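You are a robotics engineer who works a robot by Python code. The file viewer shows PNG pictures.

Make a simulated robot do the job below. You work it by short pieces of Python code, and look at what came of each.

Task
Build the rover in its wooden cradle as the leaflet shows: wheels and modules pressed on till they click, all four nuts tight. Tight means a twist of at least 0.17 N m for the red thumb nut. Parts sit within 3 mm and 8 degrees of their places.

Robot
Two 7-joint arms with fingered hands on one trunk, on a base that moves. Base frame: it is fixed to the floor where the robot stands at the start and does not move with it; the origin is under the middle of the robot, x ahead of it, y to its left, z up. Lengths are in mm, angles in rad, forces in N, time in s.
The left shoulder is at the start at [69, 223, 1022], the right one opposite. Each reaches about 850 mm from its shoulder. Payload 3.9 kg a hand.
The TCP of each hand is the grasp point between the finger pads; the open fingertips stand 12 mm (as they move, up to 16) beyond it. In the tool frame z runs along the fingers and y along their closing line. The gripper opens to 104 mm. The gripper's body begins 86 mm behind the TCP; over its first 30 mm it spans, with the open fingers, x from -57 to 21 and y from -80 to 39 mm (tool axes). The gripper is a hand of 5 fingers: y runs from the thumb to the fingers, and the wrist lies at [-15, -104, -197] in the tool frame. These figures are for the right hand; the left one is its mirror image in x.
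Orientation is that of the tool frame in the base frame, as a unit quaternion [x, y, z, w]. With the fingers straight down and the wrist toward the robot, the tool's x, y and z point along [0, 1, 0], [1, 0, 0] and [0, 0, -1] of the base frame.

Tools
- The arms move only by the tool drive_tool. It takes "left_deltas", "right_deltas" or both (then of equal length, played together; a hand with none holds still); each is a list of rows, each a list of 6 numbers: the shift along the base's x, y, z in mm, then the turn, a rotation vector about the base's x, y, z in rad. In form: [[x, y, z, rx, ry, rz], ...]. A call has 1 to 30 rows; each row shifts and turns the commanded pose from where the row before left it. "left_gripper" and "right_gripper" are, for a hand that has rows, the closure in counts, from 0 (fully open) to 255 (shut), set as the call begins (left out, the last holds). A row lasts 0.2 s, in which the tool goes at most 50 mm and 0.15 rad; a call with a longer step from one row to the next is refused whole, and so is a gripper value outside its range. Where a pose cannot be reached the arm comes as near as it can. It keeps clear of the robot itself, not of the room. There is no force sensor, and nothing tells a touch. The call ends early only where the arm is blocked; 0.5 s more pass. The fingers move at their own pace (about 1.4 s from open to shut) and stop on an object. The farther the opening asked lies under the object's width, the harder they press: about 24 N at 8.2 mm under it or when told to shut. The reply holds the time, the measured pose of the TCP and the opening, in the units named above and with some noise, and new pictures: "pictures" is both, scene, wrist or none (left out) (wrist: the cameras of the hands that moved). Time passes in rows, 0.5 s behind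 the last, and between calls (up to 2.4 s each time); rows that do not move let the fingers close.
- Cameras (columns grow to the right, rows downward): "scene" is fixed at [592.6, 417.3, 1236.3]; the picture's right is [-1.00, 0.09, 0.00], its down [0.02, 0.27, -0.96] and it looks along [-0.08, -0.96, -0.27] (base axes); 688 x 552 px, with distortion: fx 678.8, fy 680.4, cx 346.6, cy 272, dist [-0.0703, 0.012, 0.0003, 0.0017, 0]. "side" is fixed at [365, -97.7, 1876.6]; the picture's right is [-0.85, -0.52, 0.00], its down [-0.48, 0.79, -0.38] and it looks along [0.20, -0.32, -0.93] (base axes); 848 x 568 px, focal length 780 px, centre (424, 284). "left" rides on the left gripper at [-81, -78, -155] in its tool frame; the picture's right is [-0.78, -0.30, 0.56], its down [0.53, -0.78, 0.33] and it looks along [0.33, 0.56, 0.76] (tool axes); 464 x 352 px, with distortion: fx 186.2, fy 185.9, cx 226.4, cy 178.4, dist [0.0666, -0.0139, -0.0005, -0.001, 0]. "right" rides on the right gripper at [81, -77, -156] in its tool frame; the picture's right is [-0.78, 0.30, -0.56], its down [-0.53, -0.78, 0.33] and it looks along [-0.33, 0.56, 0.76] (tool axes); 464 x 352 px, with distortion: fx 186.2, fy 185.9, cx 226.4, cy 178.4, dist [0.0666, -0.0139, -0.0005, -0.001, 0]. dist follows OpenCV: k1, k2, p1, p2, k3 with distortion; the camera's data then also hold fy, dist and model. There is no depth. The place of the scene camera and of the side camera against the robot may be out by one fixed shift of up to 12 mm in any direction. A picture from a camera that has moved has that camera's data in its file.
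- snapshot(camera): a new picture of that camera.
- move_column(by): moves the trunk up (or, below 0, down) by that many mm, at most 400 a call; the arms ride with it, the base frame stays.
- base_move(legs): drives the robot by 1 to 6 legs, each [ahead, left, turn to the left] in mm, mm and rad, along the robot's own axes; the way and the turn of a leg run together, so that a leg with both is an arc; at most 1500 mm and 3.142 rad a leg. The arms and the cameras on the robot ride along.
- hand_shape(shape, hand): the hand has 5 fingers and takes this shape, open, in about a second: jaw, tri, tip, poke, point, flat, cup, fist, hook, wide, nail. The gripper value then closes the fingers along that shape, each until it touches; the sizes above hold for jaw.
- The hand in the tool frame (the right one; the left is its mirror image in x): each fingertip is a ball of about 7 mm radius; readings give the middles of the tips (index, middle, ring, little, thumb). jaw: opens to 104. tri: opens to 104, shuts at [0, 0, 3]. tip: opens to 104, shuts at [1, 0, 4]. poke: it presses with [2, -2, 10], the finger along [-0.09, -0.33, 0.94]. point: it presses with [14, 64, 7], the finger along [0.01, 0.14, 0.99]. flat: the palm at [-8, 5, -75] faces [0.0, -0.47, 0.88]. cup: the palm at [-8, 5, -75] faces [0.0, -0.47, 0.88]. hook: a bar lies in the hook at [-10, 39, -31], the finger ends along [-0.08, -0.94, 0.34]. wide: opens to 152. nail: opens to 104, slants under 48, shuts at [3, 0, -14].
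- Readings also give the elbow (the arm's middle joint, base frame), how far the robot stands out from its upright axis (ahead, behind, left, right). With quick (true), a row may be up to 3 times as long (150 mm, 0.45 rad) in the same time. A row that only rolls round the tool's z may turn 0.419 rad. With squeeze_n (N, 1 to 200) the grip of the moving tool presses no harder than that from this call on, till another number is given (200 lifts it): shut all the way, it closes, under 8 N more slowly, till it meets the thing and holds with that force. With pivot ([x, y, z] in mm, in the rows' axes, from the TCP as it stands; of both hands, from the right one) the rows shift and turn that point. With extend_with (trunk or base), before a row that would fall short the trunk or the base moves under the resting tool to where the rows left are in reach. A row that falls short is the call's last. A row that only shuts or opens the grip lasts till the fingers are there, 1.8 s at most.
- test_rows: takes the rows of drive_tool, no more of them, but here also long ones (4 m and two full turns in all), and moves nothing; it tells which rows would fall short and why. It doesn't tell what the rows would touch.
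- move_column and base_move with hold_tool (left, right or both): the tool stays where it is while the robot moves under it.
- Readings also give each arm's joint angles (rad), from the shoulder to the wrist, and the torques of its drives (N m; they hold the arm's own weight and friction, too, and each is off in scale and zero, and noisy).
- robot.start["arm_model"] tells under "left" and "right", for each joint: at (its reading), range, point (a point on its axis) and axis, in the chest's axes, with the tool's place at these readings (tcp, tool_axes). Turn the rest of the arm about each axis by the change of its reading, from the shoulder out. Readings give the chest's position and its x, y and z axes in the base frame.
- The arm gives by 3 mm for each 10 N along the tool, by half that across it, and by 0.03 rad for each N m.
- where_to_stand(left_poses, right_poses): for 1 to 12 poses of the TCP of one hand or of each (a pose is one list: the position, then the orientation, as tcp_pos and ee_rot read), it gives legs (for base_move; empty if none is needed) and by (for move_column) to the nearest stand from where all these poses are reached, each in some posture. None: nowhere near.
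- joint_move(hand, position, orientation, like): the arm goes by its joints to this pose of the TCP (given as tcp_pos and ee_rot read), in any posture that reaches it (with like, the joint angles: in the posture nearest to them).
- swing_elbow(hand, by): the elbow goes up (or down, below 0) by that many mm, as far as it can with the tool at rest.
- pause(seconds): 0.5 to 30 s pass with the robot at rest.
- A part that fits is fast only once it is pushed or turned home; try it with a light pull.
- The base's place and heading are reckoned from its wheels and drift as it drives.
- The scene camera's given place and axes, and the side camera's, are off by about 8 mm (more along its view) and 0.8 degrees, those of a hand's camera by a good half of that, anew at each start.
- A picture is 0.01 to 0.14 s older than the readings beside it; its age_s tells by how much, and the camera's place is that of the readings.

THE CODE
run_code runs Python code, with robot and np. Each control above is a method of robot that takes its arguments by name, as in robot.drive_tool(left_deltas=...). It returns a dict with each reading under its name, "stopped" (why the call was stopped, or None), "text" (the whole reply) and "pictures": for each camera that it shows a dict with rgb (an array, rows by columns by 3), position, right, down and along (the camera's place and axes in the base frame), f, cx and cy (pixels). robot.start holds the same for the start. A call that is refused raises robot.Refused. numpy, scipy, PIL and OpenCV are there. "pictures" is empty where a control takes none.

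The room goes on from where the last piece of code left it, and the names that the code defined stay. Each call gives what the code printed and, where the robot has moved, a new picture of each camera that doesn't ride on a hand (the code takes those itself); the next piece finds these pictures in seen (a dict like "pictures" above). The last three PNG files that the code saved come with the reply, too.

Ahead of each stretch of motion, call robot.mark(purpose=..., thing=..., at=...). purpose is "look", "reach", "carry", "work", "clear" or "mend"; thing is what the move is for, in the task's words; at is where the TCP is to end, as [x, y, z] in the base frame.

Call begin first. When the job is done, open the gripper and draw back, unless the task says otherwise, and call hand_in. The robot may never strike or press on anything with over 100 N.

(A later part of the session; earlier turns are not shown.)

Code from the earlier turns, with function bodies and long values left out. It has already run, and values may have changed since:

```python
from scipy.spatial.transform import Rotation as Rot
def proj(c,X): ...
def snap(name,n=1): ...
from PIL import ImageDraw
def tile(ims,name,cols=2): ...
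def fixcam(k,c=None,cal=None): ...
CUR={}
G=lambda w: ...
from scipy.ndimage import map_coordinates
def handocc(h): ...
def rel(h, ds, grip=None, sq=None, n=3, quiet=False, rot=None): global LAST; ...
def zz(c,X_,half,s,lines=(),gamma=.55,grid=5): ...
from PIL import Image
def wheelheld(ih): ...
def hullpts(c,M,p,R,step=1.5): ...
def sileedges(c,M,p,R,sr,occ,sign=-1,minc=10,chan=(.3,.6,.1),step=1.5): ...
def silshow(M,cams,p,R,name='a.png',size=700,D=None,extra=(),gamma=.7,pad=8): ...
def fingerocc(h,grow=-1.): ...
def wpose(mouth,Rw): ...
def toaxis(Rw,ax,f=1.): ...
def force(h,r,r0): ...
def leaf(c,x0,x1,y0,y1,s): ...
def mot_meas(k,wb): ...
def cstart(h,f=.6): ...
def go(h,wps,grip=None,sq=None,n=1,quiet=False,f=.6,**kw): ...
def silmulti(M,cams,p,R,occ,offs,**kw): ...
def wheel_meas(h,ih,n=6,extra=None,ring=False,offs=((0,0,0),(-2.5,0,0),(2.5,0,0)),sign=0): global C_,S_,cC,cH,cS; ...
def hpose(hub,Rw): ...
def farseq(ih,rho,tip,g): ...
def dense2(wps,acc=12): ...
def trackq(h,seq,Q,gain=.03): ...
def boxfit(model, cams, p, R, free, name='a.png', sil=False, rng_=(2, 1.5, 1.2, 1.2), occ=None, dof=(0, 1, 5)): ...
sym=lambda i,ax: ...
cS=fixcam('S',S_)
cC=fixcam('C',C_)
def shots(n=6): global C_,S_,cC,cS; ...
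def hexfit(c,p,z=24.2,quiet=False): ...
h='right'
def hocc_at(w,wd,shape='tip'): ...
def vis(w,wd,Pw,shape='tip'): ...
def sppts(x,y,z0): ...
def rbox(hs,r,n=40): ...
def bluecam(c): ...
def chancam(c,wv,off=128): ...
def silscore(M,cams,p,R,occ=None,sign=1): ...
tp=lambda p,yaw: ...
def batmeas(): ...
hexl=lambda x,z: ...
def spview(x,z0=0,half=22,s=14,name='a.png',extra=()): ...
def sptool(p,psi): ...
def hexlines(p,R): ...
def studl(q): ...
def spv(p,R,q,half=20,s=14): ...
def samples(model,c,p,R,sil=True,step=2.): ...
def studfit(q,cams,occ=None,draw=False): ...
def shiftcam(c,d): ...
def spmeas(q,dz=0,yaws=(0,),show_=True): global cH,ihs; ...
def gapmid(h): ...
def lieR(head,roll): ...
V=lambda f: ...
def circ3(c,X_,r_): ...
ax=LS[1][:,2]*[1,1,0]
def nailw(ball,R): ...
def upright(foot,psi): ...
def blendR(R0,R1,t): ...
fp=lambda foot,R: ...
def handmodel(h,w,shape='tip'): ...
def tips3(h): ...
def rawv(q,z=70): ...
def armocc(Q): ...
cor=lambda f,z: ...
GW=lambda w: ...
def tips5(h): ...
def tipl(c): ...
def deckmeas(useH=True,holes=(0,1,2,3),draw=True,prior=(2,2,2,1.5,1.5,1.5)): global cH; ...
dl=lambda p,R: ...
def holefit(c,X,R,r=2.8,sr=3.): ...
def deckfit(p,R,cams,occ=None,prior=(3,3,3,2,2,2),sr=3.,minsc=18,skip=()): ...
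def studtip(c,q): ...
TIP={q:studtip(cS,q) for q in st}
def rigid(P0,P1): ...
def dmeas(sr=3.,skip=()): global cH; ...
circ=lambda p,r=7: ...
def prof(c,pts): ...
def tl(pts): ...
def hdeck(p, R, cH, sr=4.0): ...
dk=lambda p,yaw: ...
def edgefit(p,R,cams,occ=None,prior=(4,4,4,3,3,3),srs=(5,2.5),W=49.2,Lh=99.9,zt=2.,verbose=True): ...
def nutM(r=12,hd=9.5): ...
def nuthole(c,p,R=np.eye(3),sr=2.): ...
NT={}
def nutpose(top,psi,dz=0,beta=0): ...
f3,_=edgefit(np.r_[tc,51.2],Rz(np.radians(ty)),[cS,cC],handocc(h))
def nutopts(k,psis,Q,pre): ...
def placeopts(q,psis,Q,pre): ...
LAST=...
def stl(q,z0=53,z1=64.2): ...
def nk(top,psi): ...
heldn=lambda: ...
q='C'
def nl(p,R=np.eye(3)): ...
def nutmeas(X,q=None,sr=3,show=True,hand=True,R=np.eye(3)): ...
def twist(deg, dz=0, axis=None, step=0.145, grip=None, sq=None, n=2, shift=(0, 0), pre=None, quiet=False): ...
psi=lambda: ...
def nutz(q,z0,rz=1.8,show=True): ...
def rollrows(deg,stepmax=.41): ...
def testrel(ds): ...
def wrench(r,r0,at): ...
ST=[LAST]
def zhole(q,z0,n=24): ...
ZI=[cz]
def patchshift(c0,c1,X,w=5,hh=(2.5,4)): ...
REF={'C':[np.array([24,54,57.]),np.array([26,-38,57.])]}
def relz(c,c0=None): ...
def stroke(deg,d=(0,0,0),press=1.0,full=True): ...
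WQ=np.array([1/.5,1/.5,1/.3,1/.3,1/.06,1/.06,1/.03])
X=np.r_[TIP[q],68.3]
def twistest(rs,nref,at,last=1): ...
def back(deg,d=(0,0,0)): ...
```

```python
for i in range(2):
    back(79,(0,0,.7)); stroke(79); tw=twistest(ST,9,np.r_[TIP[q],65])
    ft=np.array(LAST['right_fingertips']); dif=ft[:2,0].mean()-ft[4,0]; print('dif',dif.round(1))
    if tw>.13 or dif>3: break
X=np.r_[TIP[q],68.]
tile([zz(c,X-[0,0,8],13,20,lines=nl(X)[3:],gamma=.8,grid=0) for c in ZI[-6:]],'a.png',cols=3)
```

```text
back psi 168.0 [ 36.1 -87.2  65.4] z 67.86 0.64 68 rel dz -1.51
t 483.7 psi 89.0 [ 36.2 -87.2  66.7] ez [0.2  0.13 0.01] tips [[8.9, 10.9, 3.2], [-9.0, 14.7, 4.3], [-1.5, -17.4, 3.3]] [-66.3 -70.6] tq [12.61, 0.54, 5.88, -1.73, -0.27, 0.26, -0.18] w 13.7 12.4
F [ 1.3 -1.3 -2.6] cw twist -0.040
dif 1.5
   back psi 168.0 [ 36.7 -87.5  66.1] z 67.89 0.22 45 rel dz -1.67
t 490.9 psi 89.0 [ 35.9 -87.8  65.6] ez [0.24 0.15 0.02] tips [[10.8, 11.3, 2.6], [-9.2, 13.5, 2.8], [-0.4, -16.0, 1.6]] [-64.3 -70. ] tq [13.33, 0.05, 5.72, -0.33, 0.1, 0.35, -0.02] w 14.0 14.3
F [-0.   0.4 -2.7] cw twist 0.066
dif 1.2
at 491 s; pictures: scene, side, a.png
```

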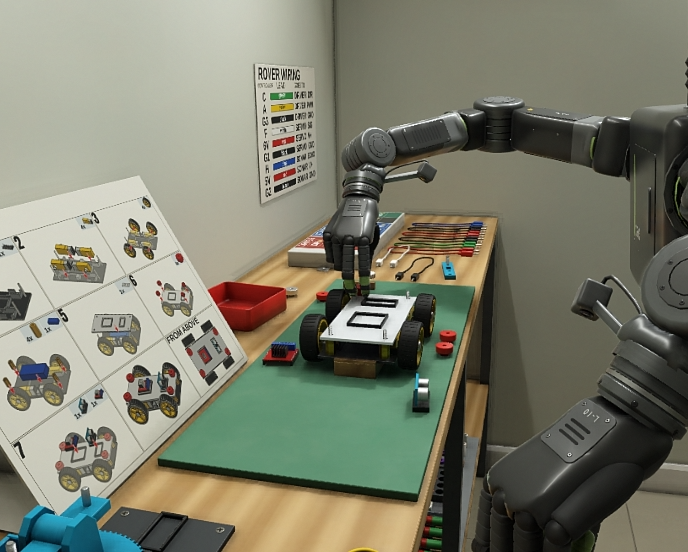

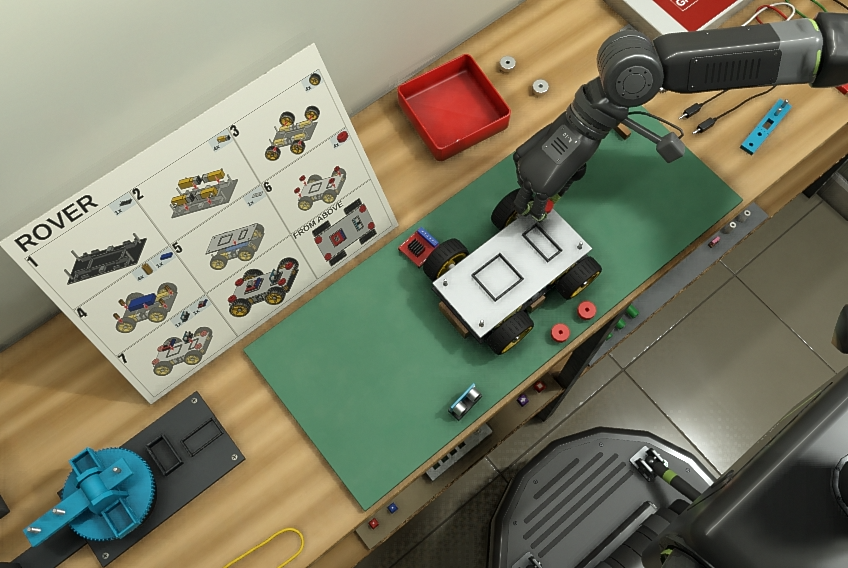

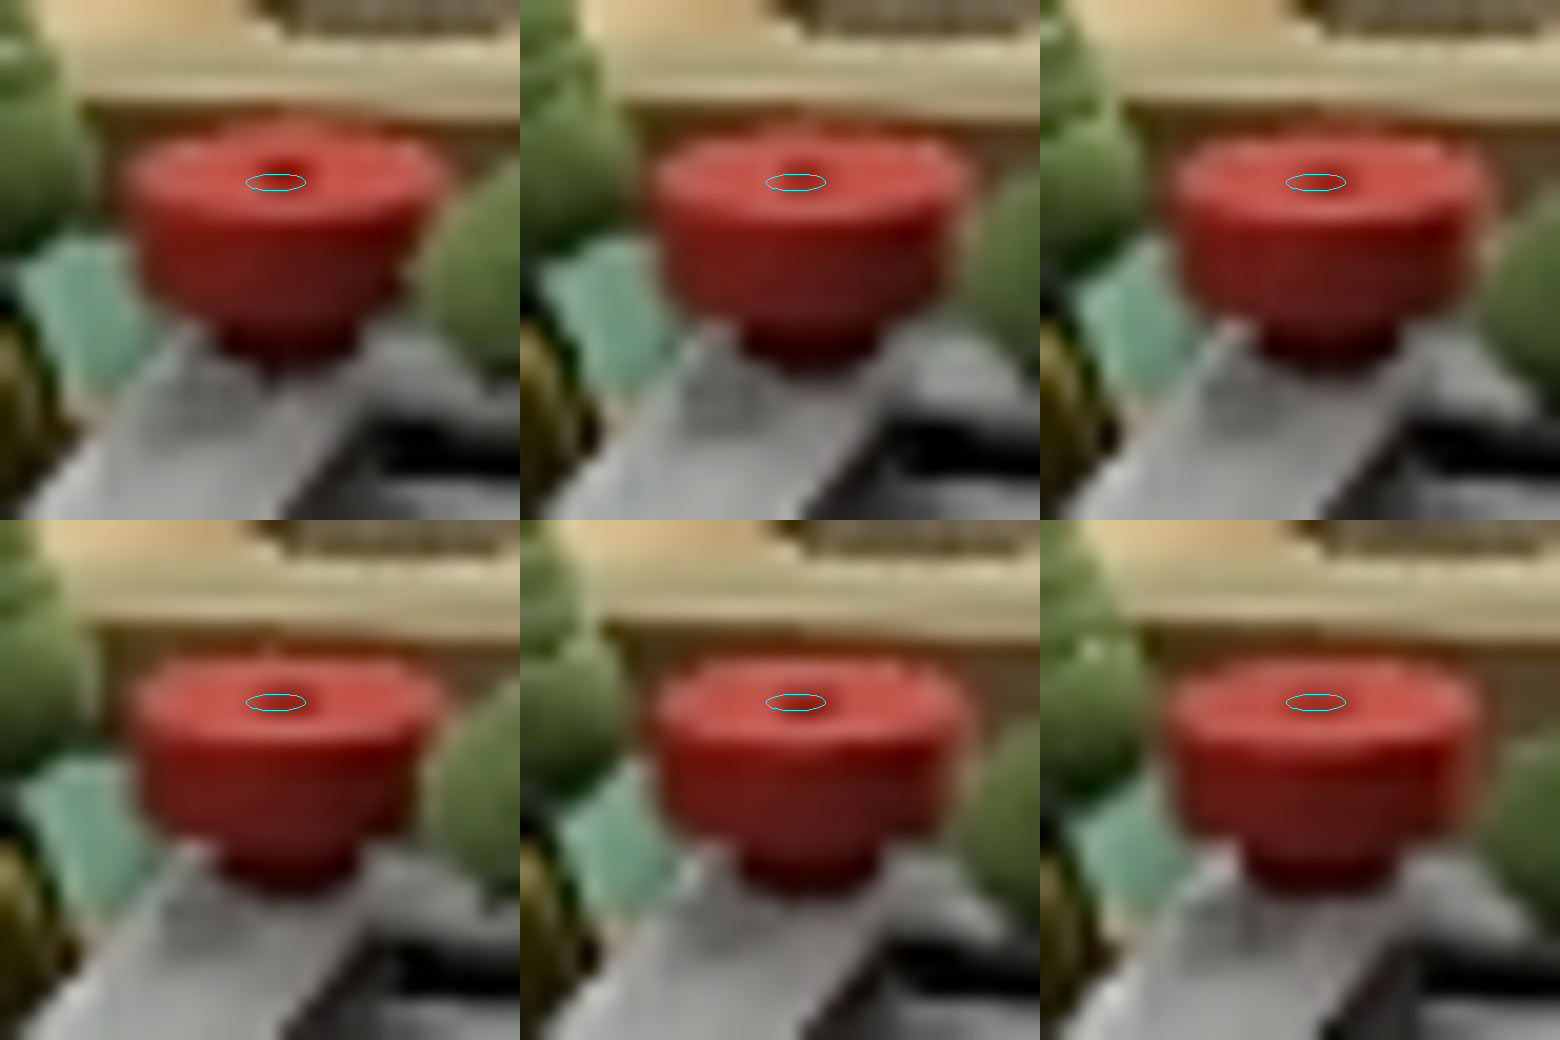

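```python
for i in range(2):
    back(79,(0,0,1.3)); stroke(79); tw=twistest(ST,9,np.r_[TIP[q],65])
    ft=np.array(LAST['right_fingertips']); dif=ft[:2,0].mean()-ft[4,0]; print('dif',dif.round(1))
    if tw>.13 or dif>3: break
tile([zz(c,X-[0,0,8],13,20,lines=nl(X)[3:],gamma=.8,grid=0) for c in ZI[-6:]],'a.png',cols=3)
```

```text
back psi 168.0 [ 37.7 -86.7  68.6] z 67.75 0.51 54 rel dz -1.79
t 497.0 psi 88.8 [ 37.3 -88.3  67.5] ez [ 0.12  0.19 -0.18] tips [[8.3, 13.9, 4.3], [-9.0, 13.8, 3.5], [0.8, -16.7, 1.9]] [-66.2 -71.5] tq [12.57, 0.41, 5.7, 0.56, 0.27, -0.06, -0.06] w 14.7 14.3
F [-1.8 -0.1 -2.5] cw twist -0.063
dif -1.1
   back psi 168.1 [ 37.  -88.6  67.3] z 67.43 0.32 50 rel dz -2.06
t 503.1 psi 89.2 [ 34.7 -88.2  68. ] ez [-0.11  0.27  0.16] tips [[8.1, 12.7, 4.6], [-8.6, 14.0, 4.1], [-0.2, -17.0, 2.0]] [-65.4 -70.8] tq [13.53, 0.71, 6.31, -1.49, 0.0, 0.42, -0.17] w 18.5 15.0
F [ 1.  -0.5 -1. ] cw twist -0.062
dif -0.0
at 503 s; pictures: scene, side, a.png
```

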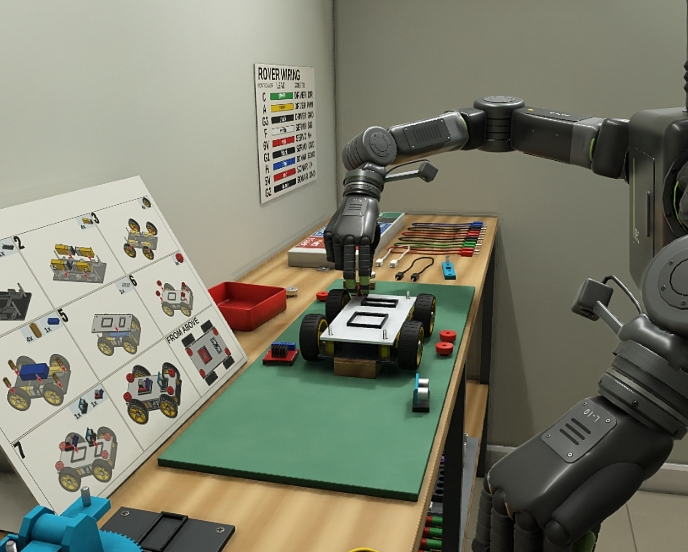

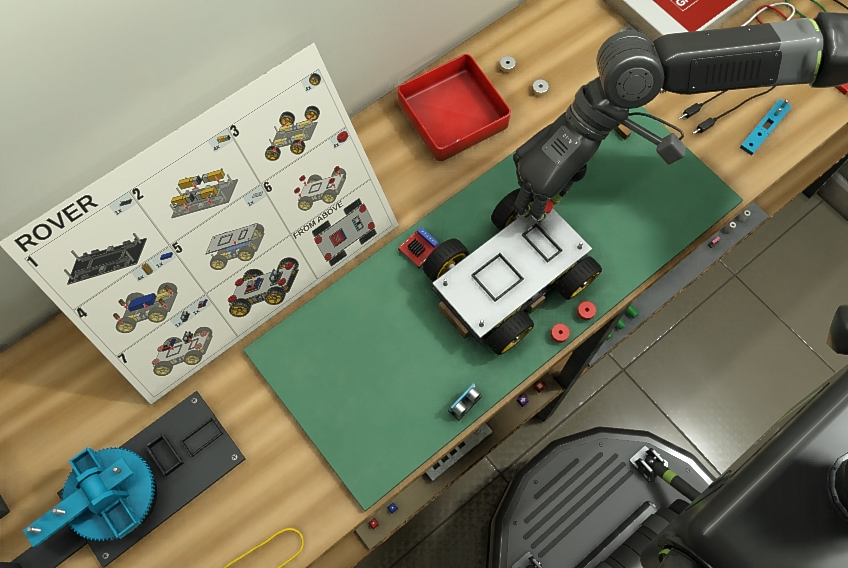

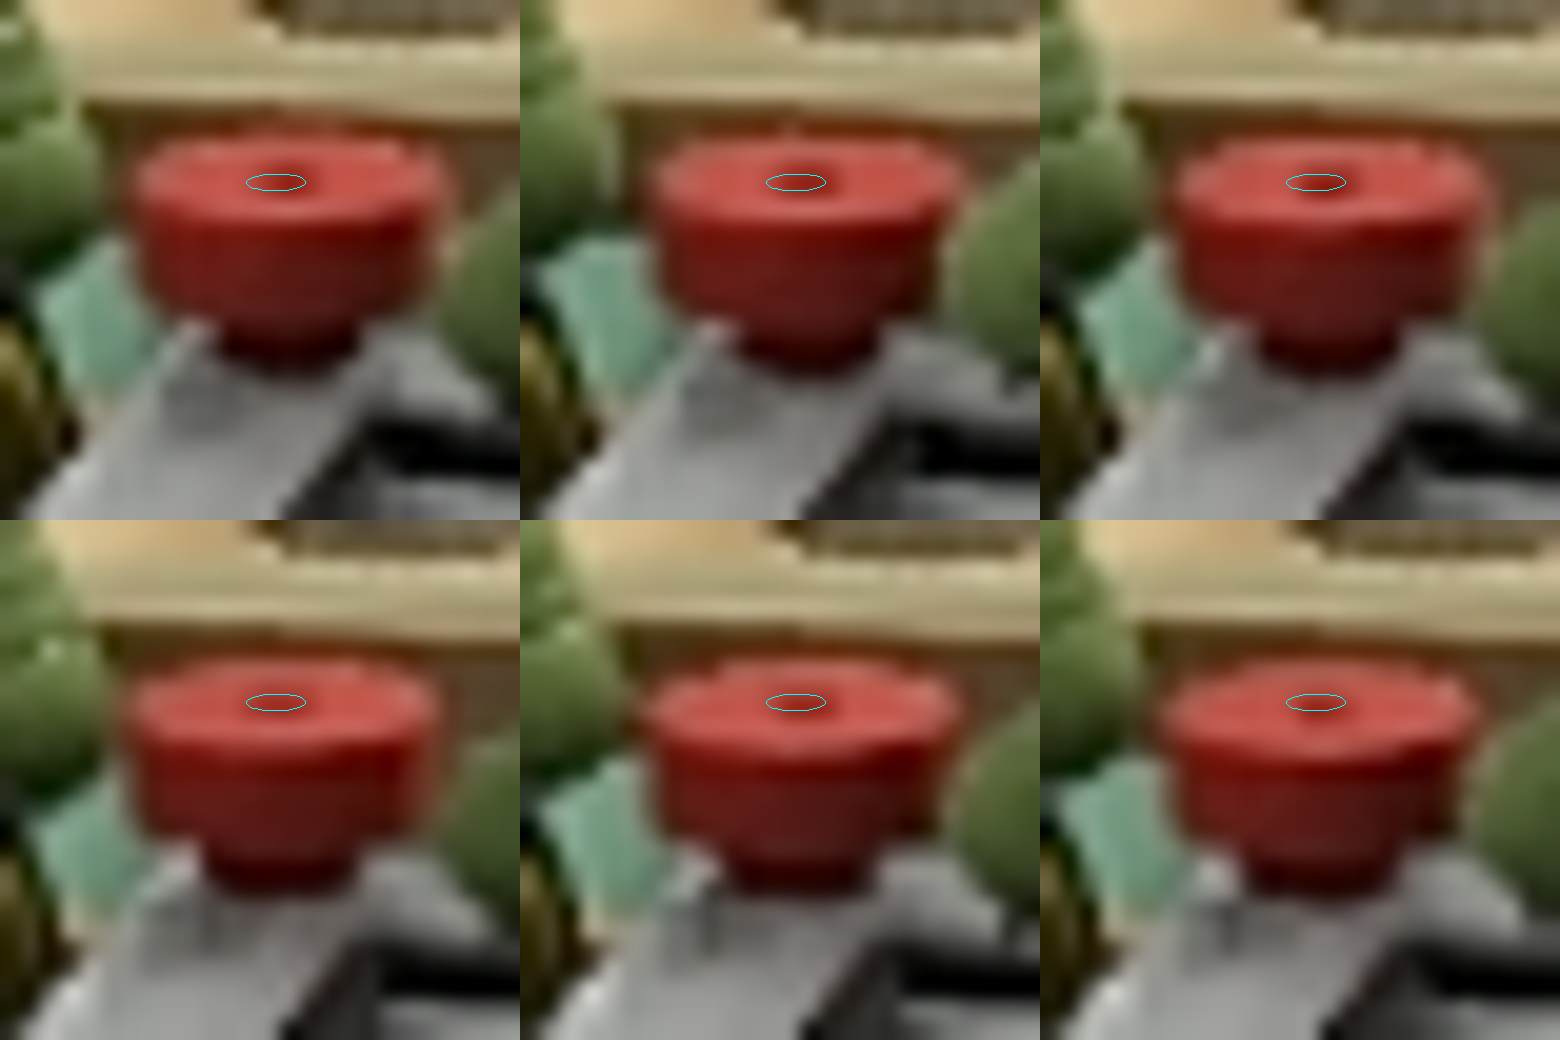

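```python
for i in range(2):
    back(79,(.7,.3,.3 if i==0 else 1.0)); stroke(79); tw=twistest(ST,14,np.r_[TIP[q],64])
    ft=np.array(LAST['right_fingertips']); dif=ft[:2,0].mean()-ft[4,0]; print('dif',dif.round(1))
    if tw>.13 or dif>3: break
tile([zz(c,X-[0,0,8],13,20,lines=nl(X)[3:],gamma=.8,grid=0) for c in ZI[-6:]],'a.png',cols=3)
```

```text
back psi 167.9 [ 38.3 -88.9  66.4] z 67.23 0.23 60 rel dz -2.39
t 509.2 psi 88.9 [ 37.1 -87.7  65.8] ez [-0.05  0.3  -0.11] tips [[9.2, 13.1, 4.2], [-10.2, 13.5, 4.2], [-2.4, -15.0, 3.0]] [-65.8 -70.7] tq [13.57, -0.41, 6.57, 0.55, 0.52, 0.54, 0.04] w 14.6 12.5
F [-0.8  2.2 -0.6] cw twist 0.063
dif 1.9
   back psi 168.2 [ 38.7 -87.6  67.2] z 66.98 0.14 48 rel dz -2.57
t 515.5 psi 89.0 [ 37.2 -87.4  66.4] ez [-0.02  0.35 -0.03] tips [[8.3, 14.9, 2.9], [-9.5, 14.2, 3.7], [-0.1, -15.7, 2.3]] [-65.5 -70.8] tq [13.96, -0.64, 6.99, -0.26, 0.52, 0.57, -0.07] w 16.6 16.6
F [-0.3  1.8  0.7] cw twist -0.049
dif -0.5
at 515 s; pictures: scene, side, a.png
```

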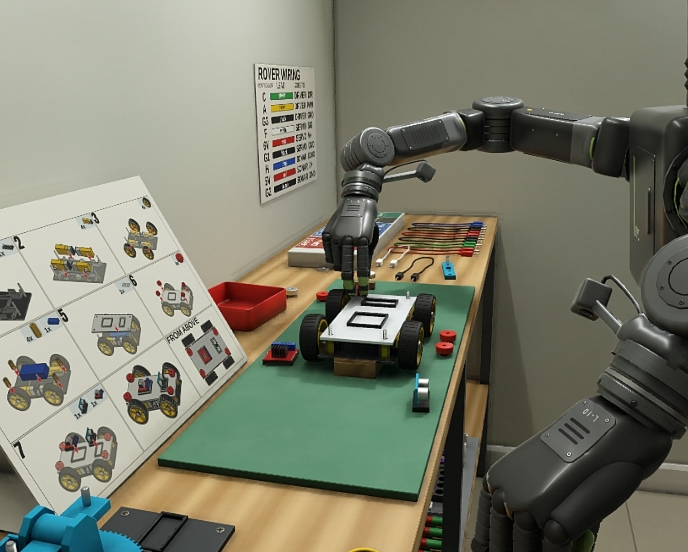

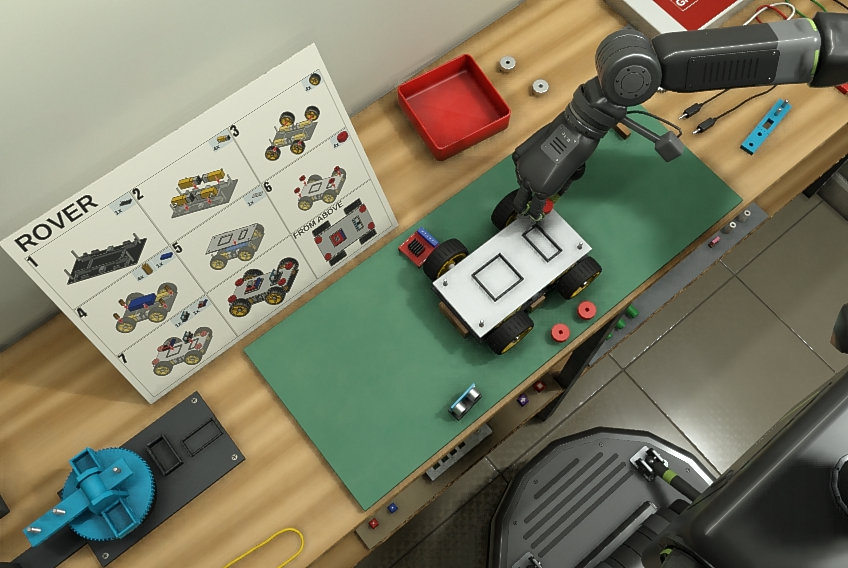

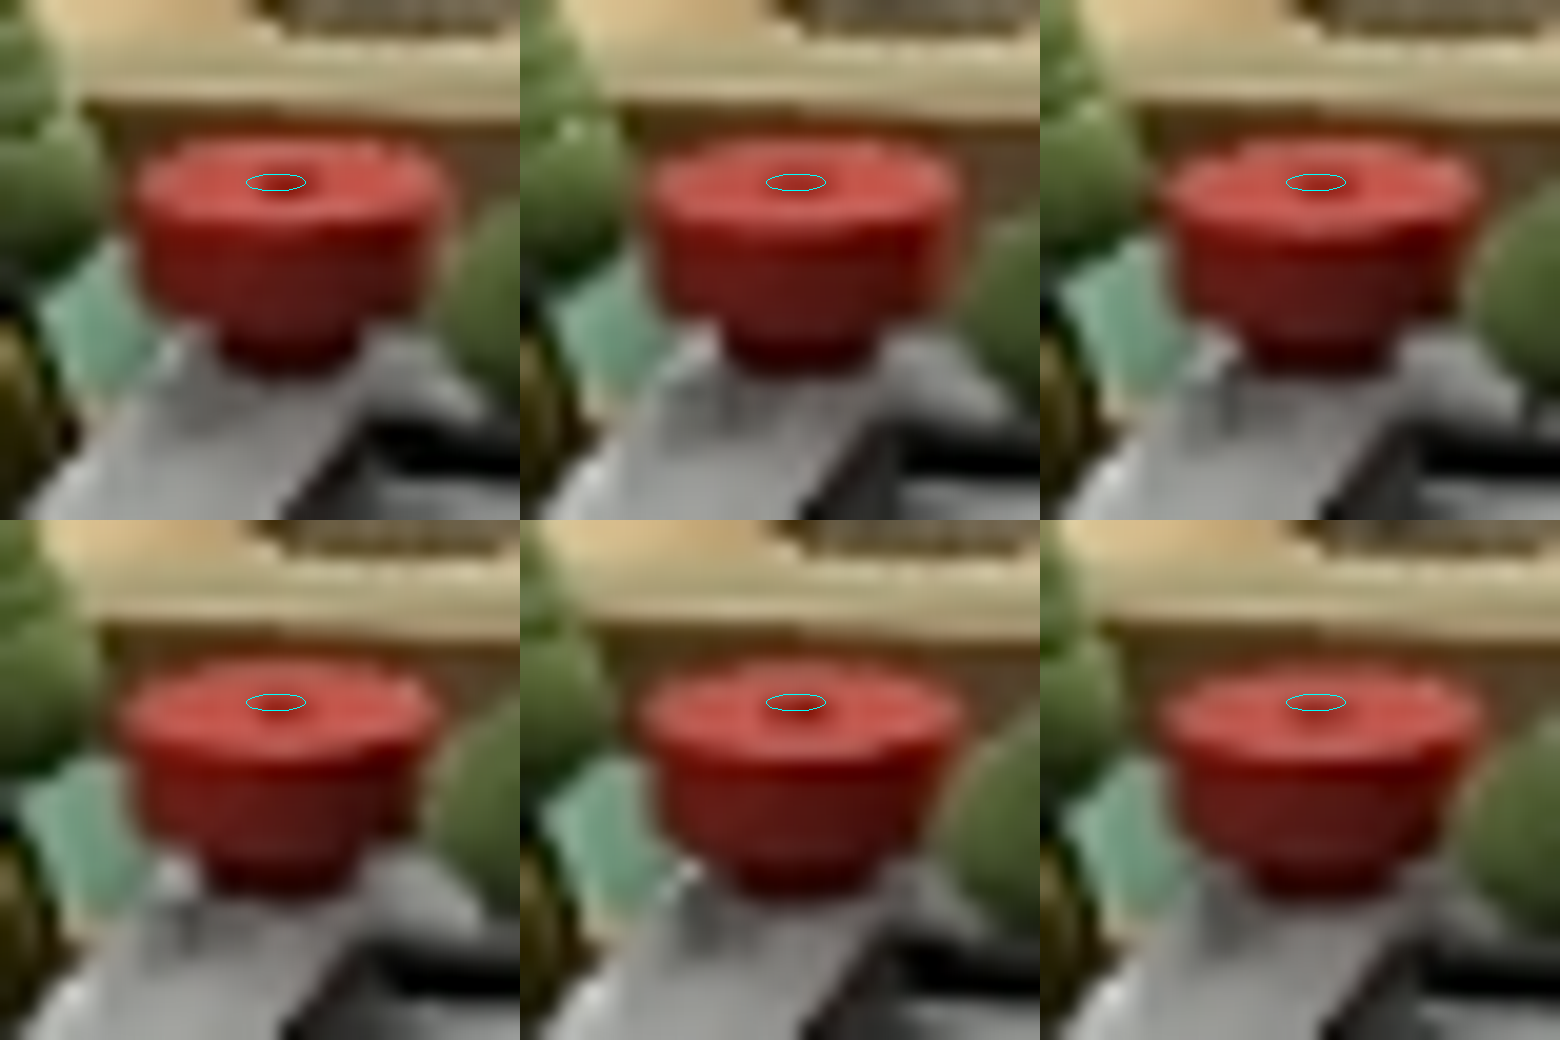

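```python
shots(16); occ=np.vstack([handocc(h),armocc(np.array(LAST['right_joint angles']))])
f4,_=edgefit(*f3,[cS,cC],occ); print(np.degrees(Rot.from_matrix(f4[1]).as_rotvec()).round(2),'top at studs',[(k,(f4[0]+f4[1]@[*TIP[k],2]).round(1)) for k in 'ABCD'])
cs=fixcam('C',snap('scene',30))
# vertical luminance profiles through a nut on the mat and through the nut on the stud
def vprof(c,X,ys):
    uv=proj(c,X)[0]; k=abs(proj(c,X+[0,0,1])[0][1]-uv[1]); I=np.mean([[map_coordinates(c['rgb'].astype(float)[...,j],[uv[1]+ys*k,np.full(len(ys),uv[0]+dx)],order=3) for j in range(3)] for dx in (-.7,0,.7)],0)
    return I.T@[.3,.6,.1]
ys=np.arange(-6,20.1,.5)
import matplotlib; matplotlib.use('Agg'); import matplotlib.pyplot as plt
fig,ax=plt.subplots(2,1,figsize=(14,11))
ax[0].plot(ys,vprof(cs,NT['n4'],ys),label='n4')
for i,c in enumerate(ZI[::2]): ax[1].plot(ys,vprof(c,np.r_[TIP[q][0]-.3,TIP[q][1]-.5,69.2],ys),label=str(2*i))
for a in ax: a.grid(); a.legend(); a.set_xticks(range(-6,21))
plt.tight_layout(); plt.savefig('a.png'); plt.close()
```

```text
edge [-1.49  1.12 50.24] d [-0.82  1.01 -0.57  0.2  -0.3   0.09] n [106, 102] inl 204
[-0.24  0.14  0.09] top at studs [('A', array([34.9, 89.7, 51.8])), ('B', array([-39.4,  89.1,  52. ])), ('C', array([ 35.6, -86.4,  52.5])), ('D', array([-38.4, -86.8,  52.7]))]
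Traceback (most recent call last):
  File "code272", line 10, in <module>
    import matplotlib; matplotlib.use('Agg'); import matplotlib.pyplot as plt
    ^^^^^^^^^^^^^^^^^
ModuleNotFoundError: No module named 'matplotlib'
at 515 s; pictures: none, as the robot has not moved
```

```python
def plot(series,xs,name,W=1500,H=900,yr=(0,220)):
    im=Image.new('RGB',(W,H),'white'); d=ImageDraw.Draw(im); fx=lambda x:(x-xs[0])/(xs[-1]-xs[0])*(W-40)+20; fy=lambda y:H-20-(y-yr[0])/(yr[1]-yr[0])*(H-40)
    for x in range(int(xs[0]),int(xs[-1])+1): d.line([(fx(x),0),(fx(x),H)],fill=(220,220,220)); d.text((fx(x),H-15),str(x),fill='black')
    cols=['black','red','orange','olive','green','cyan','blue','purple','magenta','brown']
    for i,(lab,y) in enumerate(series): d.line([(fx(a),fy(b)) for a,b in zip(xs,y)],fill=cols[i%10],width=2); d.text((30,10+14*i),lab,fill=cols[i%10])
    im.save(name)
ys=np.arange(-6,22.1,.25)
plot([('n4',vprof(cs,NT['n4'],ys))]+[(str(i),vprof(ZI[i],np.r_[TIP[q][0]-.3,TIP[q][1],69.2],ys)) for i in range(0,len(ZI),2)],ys,'a.png')
print([(patchshift(ZI[0],c,np.r_[TIP[q],69])[0],[patchshift(ZI[0],c,X_,w=5,hh=(3,3))[0] for X_ in REF[q]]) for c in ZI])
```

```text
[(np.float64(-0.0), [np.float64(-0.0), np.float64(-0.0)]), (np.float64(-0.074), [np.float64(-0.005), np.float64(-0.017)]), (np.float64(-0.057), [np.float64(0.105), np.float64(0.175)]), (np.float64(-0.188), [np.float64(0.138), np.float64(0.213)]), (np.float64(-0.41), [np.float64(0.061), np.float64(0.137)]), (np.float64(-0.707), [np.float64(0.071), np.float64(0.172)]), (np.float64(-1.049), [np.float64(0.043), np.float64(0.138)]), (np.float64(-1.212), [np.float64(0.036), np.float64(0.146)]), (np.float64(-1.326), [np.float64(0.024), np.float64(0.119)]), (np.float64(-1.444), [np.float64(0.035), np.float64(0.105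)]), (np.float64(-1.612), [np.float64(0.022), np.float64(0.091)]), (np.float64(-1.743), [np.float64(0.019), np.float64(0.08)]), (np.float64(-2.013), [np.float64(0.013), np.float64(0.074)]), (np.float64(-2.287), [np.float64(0.034), np.float64(0.17)]), (np.float64(-2.527), [np.float64(-0.0), np.float64(0.087)])]
at 515 s; pictures: a.png
```

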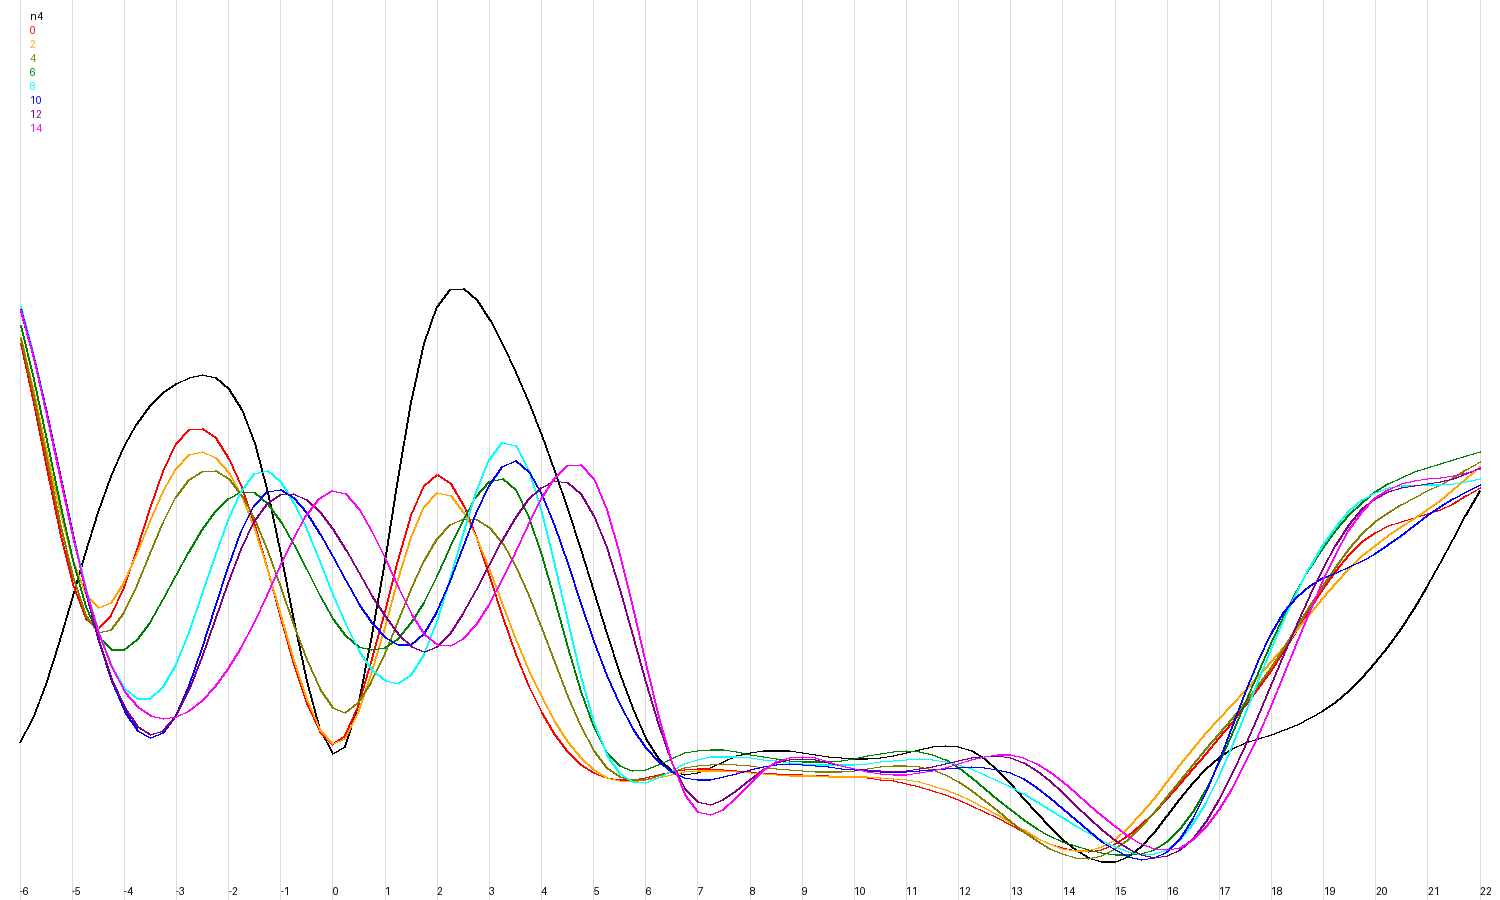

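```python
def back(deg,d=(0,0,0),z0=67):
    rel(h,[(0,0,0)]+([d] if np.any(d) else [])+rollrows(deg,.41),grip=G(33),sq=200,n=1,quiet=True)
    z_,du,s_,cz=zhole(q,z0,16); ZI.append(cz); print('   back psi %.1f'%psi(),CUR[h][0].round(1),'z',z_,du,s_,'step',relz(cz,ZI[-2]) if len(ZI)>1 else None)
for i in range(2):
    back(79,(-.6,0,.6 if i==0 else 1.0)); stroke(79); tw=twistest(ST,14,np.r_[TIP[q],64])
    ft=np.array(LAST['right_fingertips']); dif=ft[:2,0].mean()-ft[4,0]; print('dif',dif.round(1))
    if tw>.13 or dif>3: break
tile([zz(c,X-[0,0,8],13,20,lines=nl(X)[3:],gamma=.8,grid=0) for c in ZI[-6:]],'a.png',cols=3)
```

```text
back psi 167.8 [ 38.1 -87.   66.4] z 66.96 0.14 62 step -0.11
t 521.6 psi 88.9 [ 36.9 -87.2  66.3] ez [ 0.14  0.32 -0.13] tips [[9.9, 11.6, 2.7], [-8.7, 13.8, 3.9], [-0.7, -17.3, 2.8]] [-66.1 -71.6] tq [13.8, 0.2, 6.36, -0.62, 0.19, 0.66, -0.07] w 15.0 15.1
F [ 0.9  1.3 -0.7] cw twist 0.031
dif 1.3
   back psi 167.7 [ 37.5 -87.7  67.1] z 66.85 -0.03 63 step -0.13
t 528.0 psi 88.8 [ 35.7 -87.   65.7] ez [ 0.29  0.13 -0.2 ] tips [[9.9, 12.1, 3.5], [-8.7, 13.7, 4.2], [-0.5, -15.2, 2.7]] [-65.6 -70.6] tq [13.05, -0.75, 6.02, 0.71, 0.43, 0.48, 0.02] w 14.2 12.8
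F [-0.8  2.6 -2.1] cw twist 0.050
dif 1.1
at 528 s; pictures: scene, side, a.png
```

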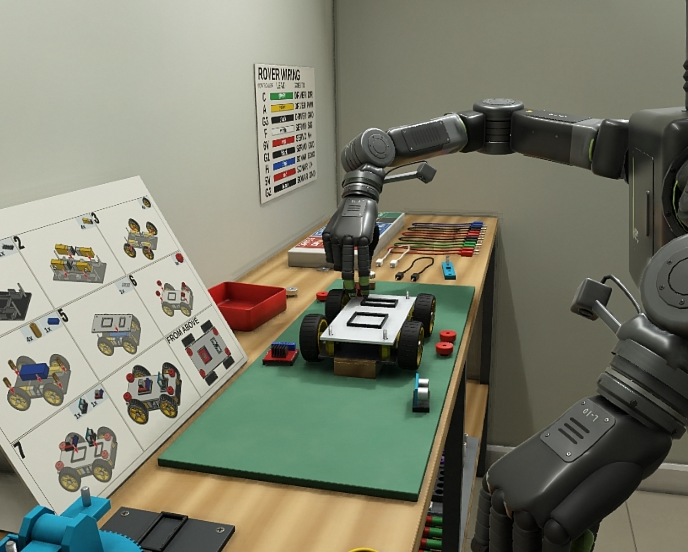

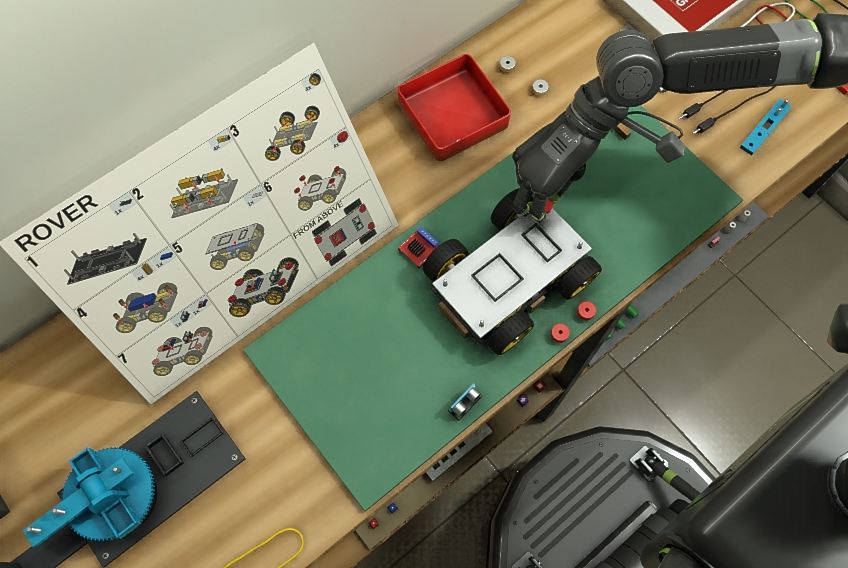

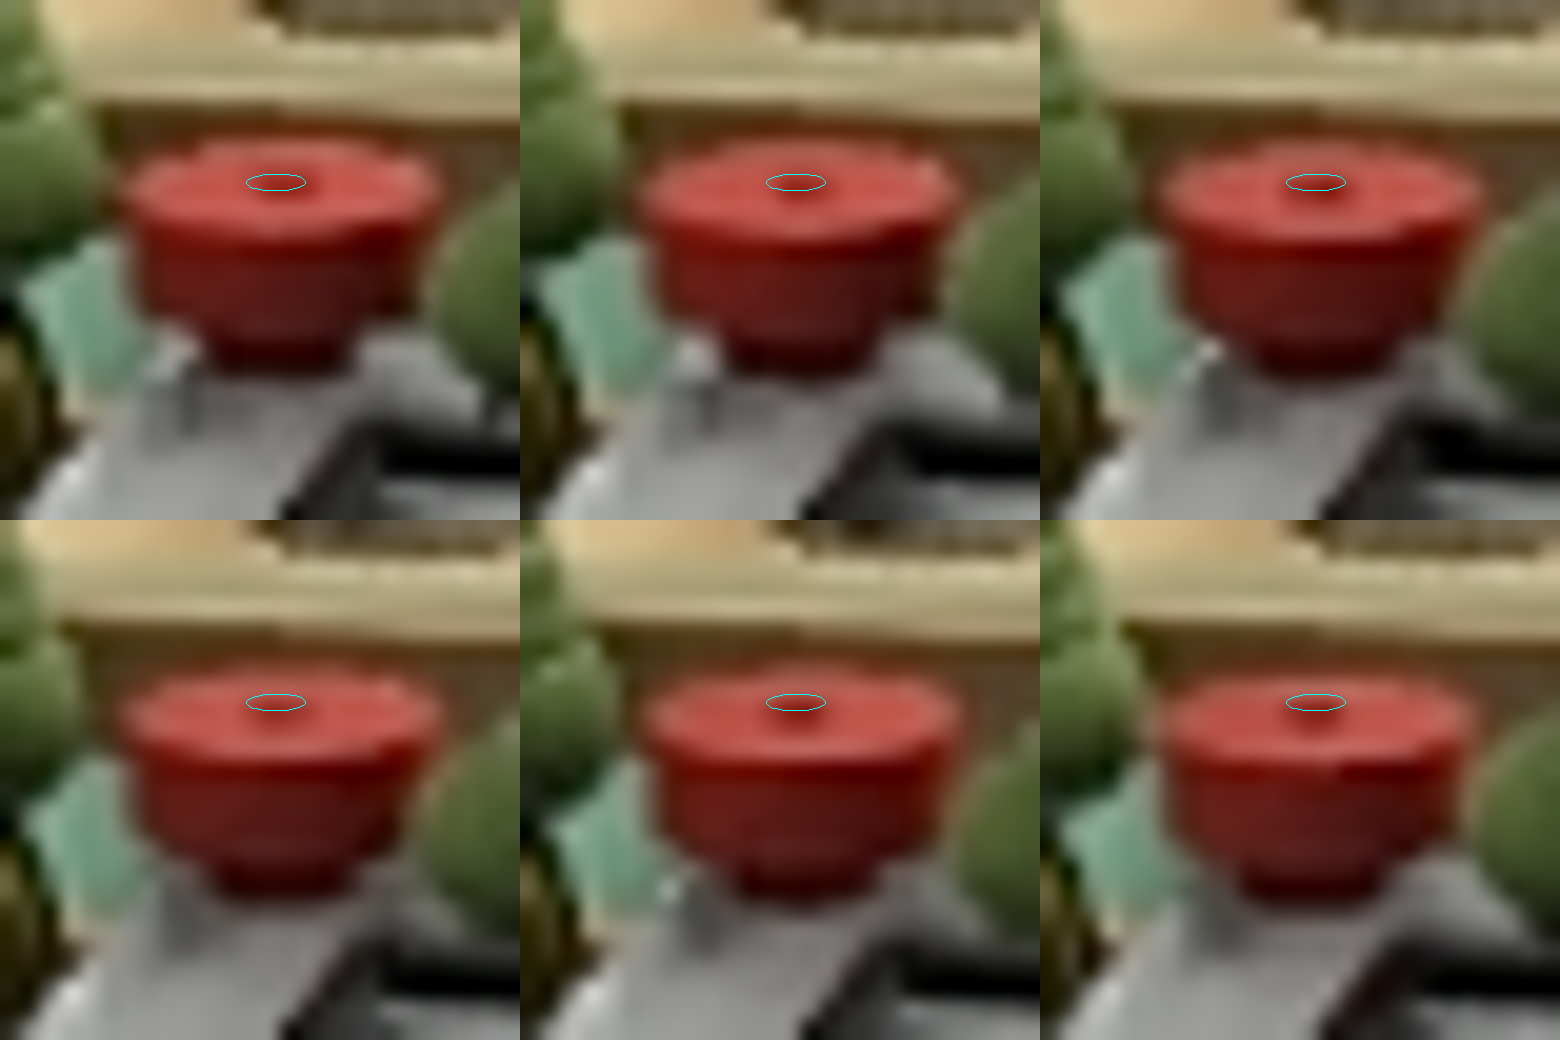

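```python
for i in range(2):
    back(79,(0,0,1.0),66.6); stroke(79); tw=twistest(ST,14,np.r_[TIP[q],63])
    ft=np.array(LAST['right_fingertips']); dif=ft[:2,0].mean()-ft[4,0]; print('dif',dif.round(1))
    if tw>.13 or dif>3: break
tile([zz(c,X-[0,0,8],13,20,lines=nl(X)[3:],gamma=.8,grid=0) for c in ZI[-6:]],'a.png',cols=3)
```

```text
back psi 167.8 [ 36.5 -86.6  66.3] z 66.75 0.02 63 step -0.06
t 534.1 psi 88.9 [ 36.3 -86.9  65.2] ez [-0.03 -0.07 -0.15] tips [[8.9, 12.8, 4.1], [-10.2, 13.0, 2.4], [-0.9, -16.7, 1.6]] [-65.7 -70.6] tq [14.01, 0.88, 6.53, -0.5, 0.09, 0.51, -0.04] w 16.7 14.8
F [0.7 0.  0.1] cw twist 0.066
dif 0.3
   back psi 167.9 [ 36.3 -87.6  65.9] z 66.55 0.14 51 step -0.07
t 540.2 psi 88.8 [ 33.1 -86.2  64.8] ez [ 0.03  0.27 -0.2 ] tips [[9.2, 10.4, 2.4], [-10.9, 13.6, 3.1], [-2.1, -16.4, 1.2]] [-66.4 -70.6] tq [14.56, 1.33, 6.89, -2.07, -0.22, 0.82, -0.06] w 18.7 15.1
F [ 2.8 -0.8  0.9] cw twist 0.162
dif 1.2
at 540 s; pictures: scene, side, a.png
```

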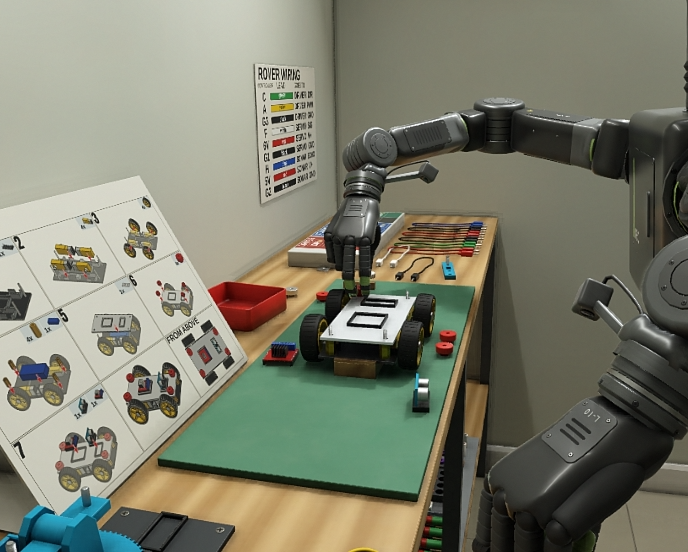

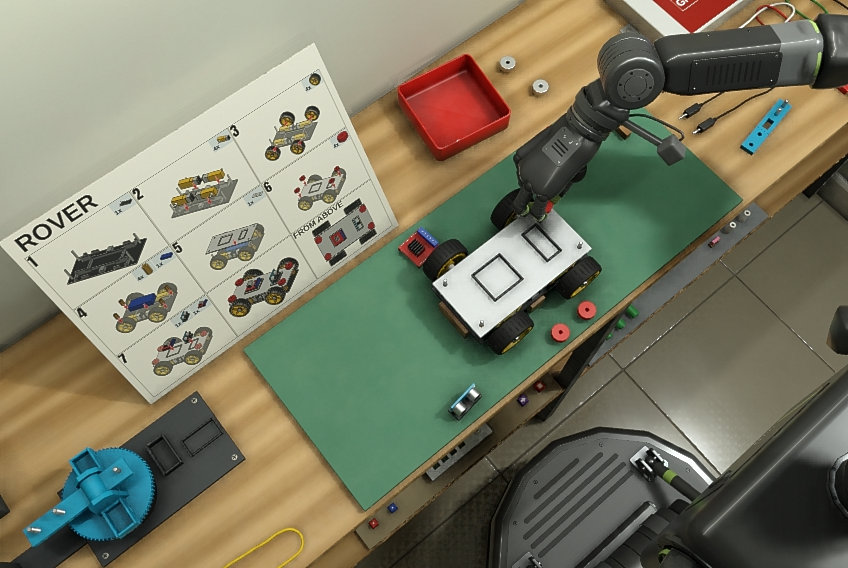

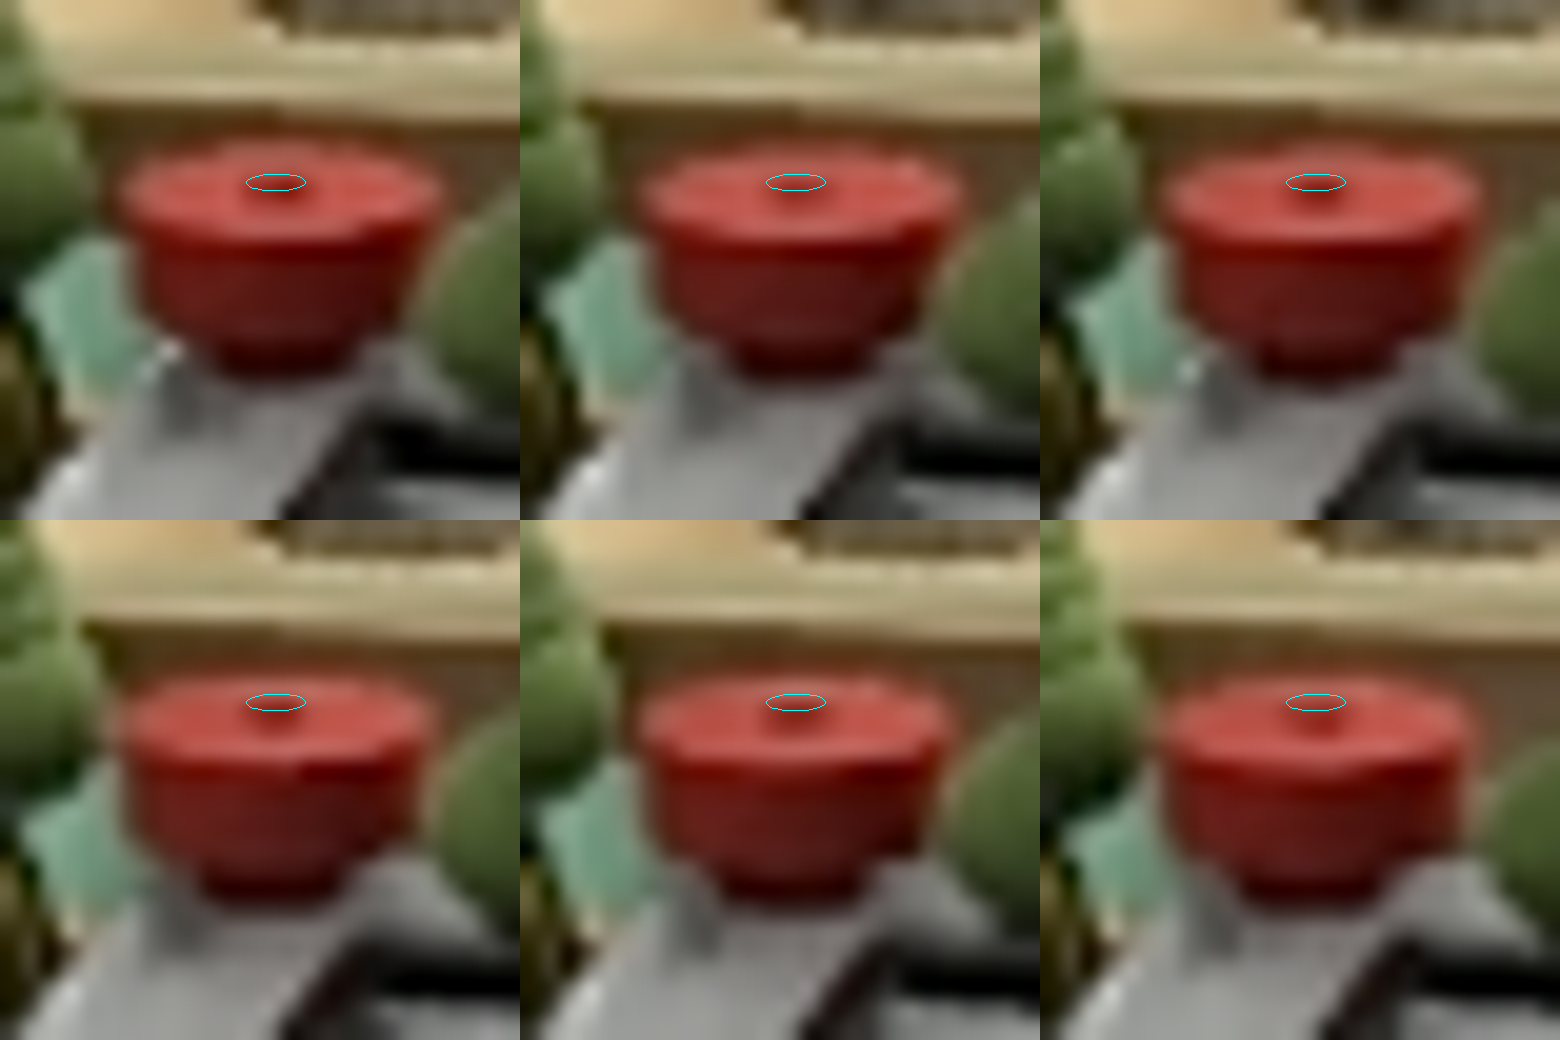

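```python
back(79,(1.0,-.3,1.2),66.4); stroke(79); tw=twistest(ST,14,np.r_[TIP[q],63])
ft=np.array(LAST['right_fingertips']); dif=ft[:2,0].mean()-ft[4,0]; print('dif',dif.round(1))
tile([zz(c,X-[0,0,8],13,20,lines=nl(X)[3:],gamma=.8,grid=0) for c in ZI[-3:]],'a.png',cols=3)
```

```text
back psi 167.9 [ 39.  -87.2  67.7] z 66.55 0.03 51 step -0.06
t 546.1 psi 89.3 [ 34.2 -89.6  65.3] ez [0.06 0.01 0.3 ] tips [[8.5, 10.1, 3.0], [-9.2, 15.0, 4.2], [-6.3, -14.8, 1.6]] [-64.7 -69.9] tq [14.44, 0.13, 7.25, -1.51, 0.12, 1.33, 0.12] w 13.8 12.3
F [2.9 2.4 0.2] cw twist 0.345
dif 6.0
at 546 s; pictures: scene, side, a.png
```

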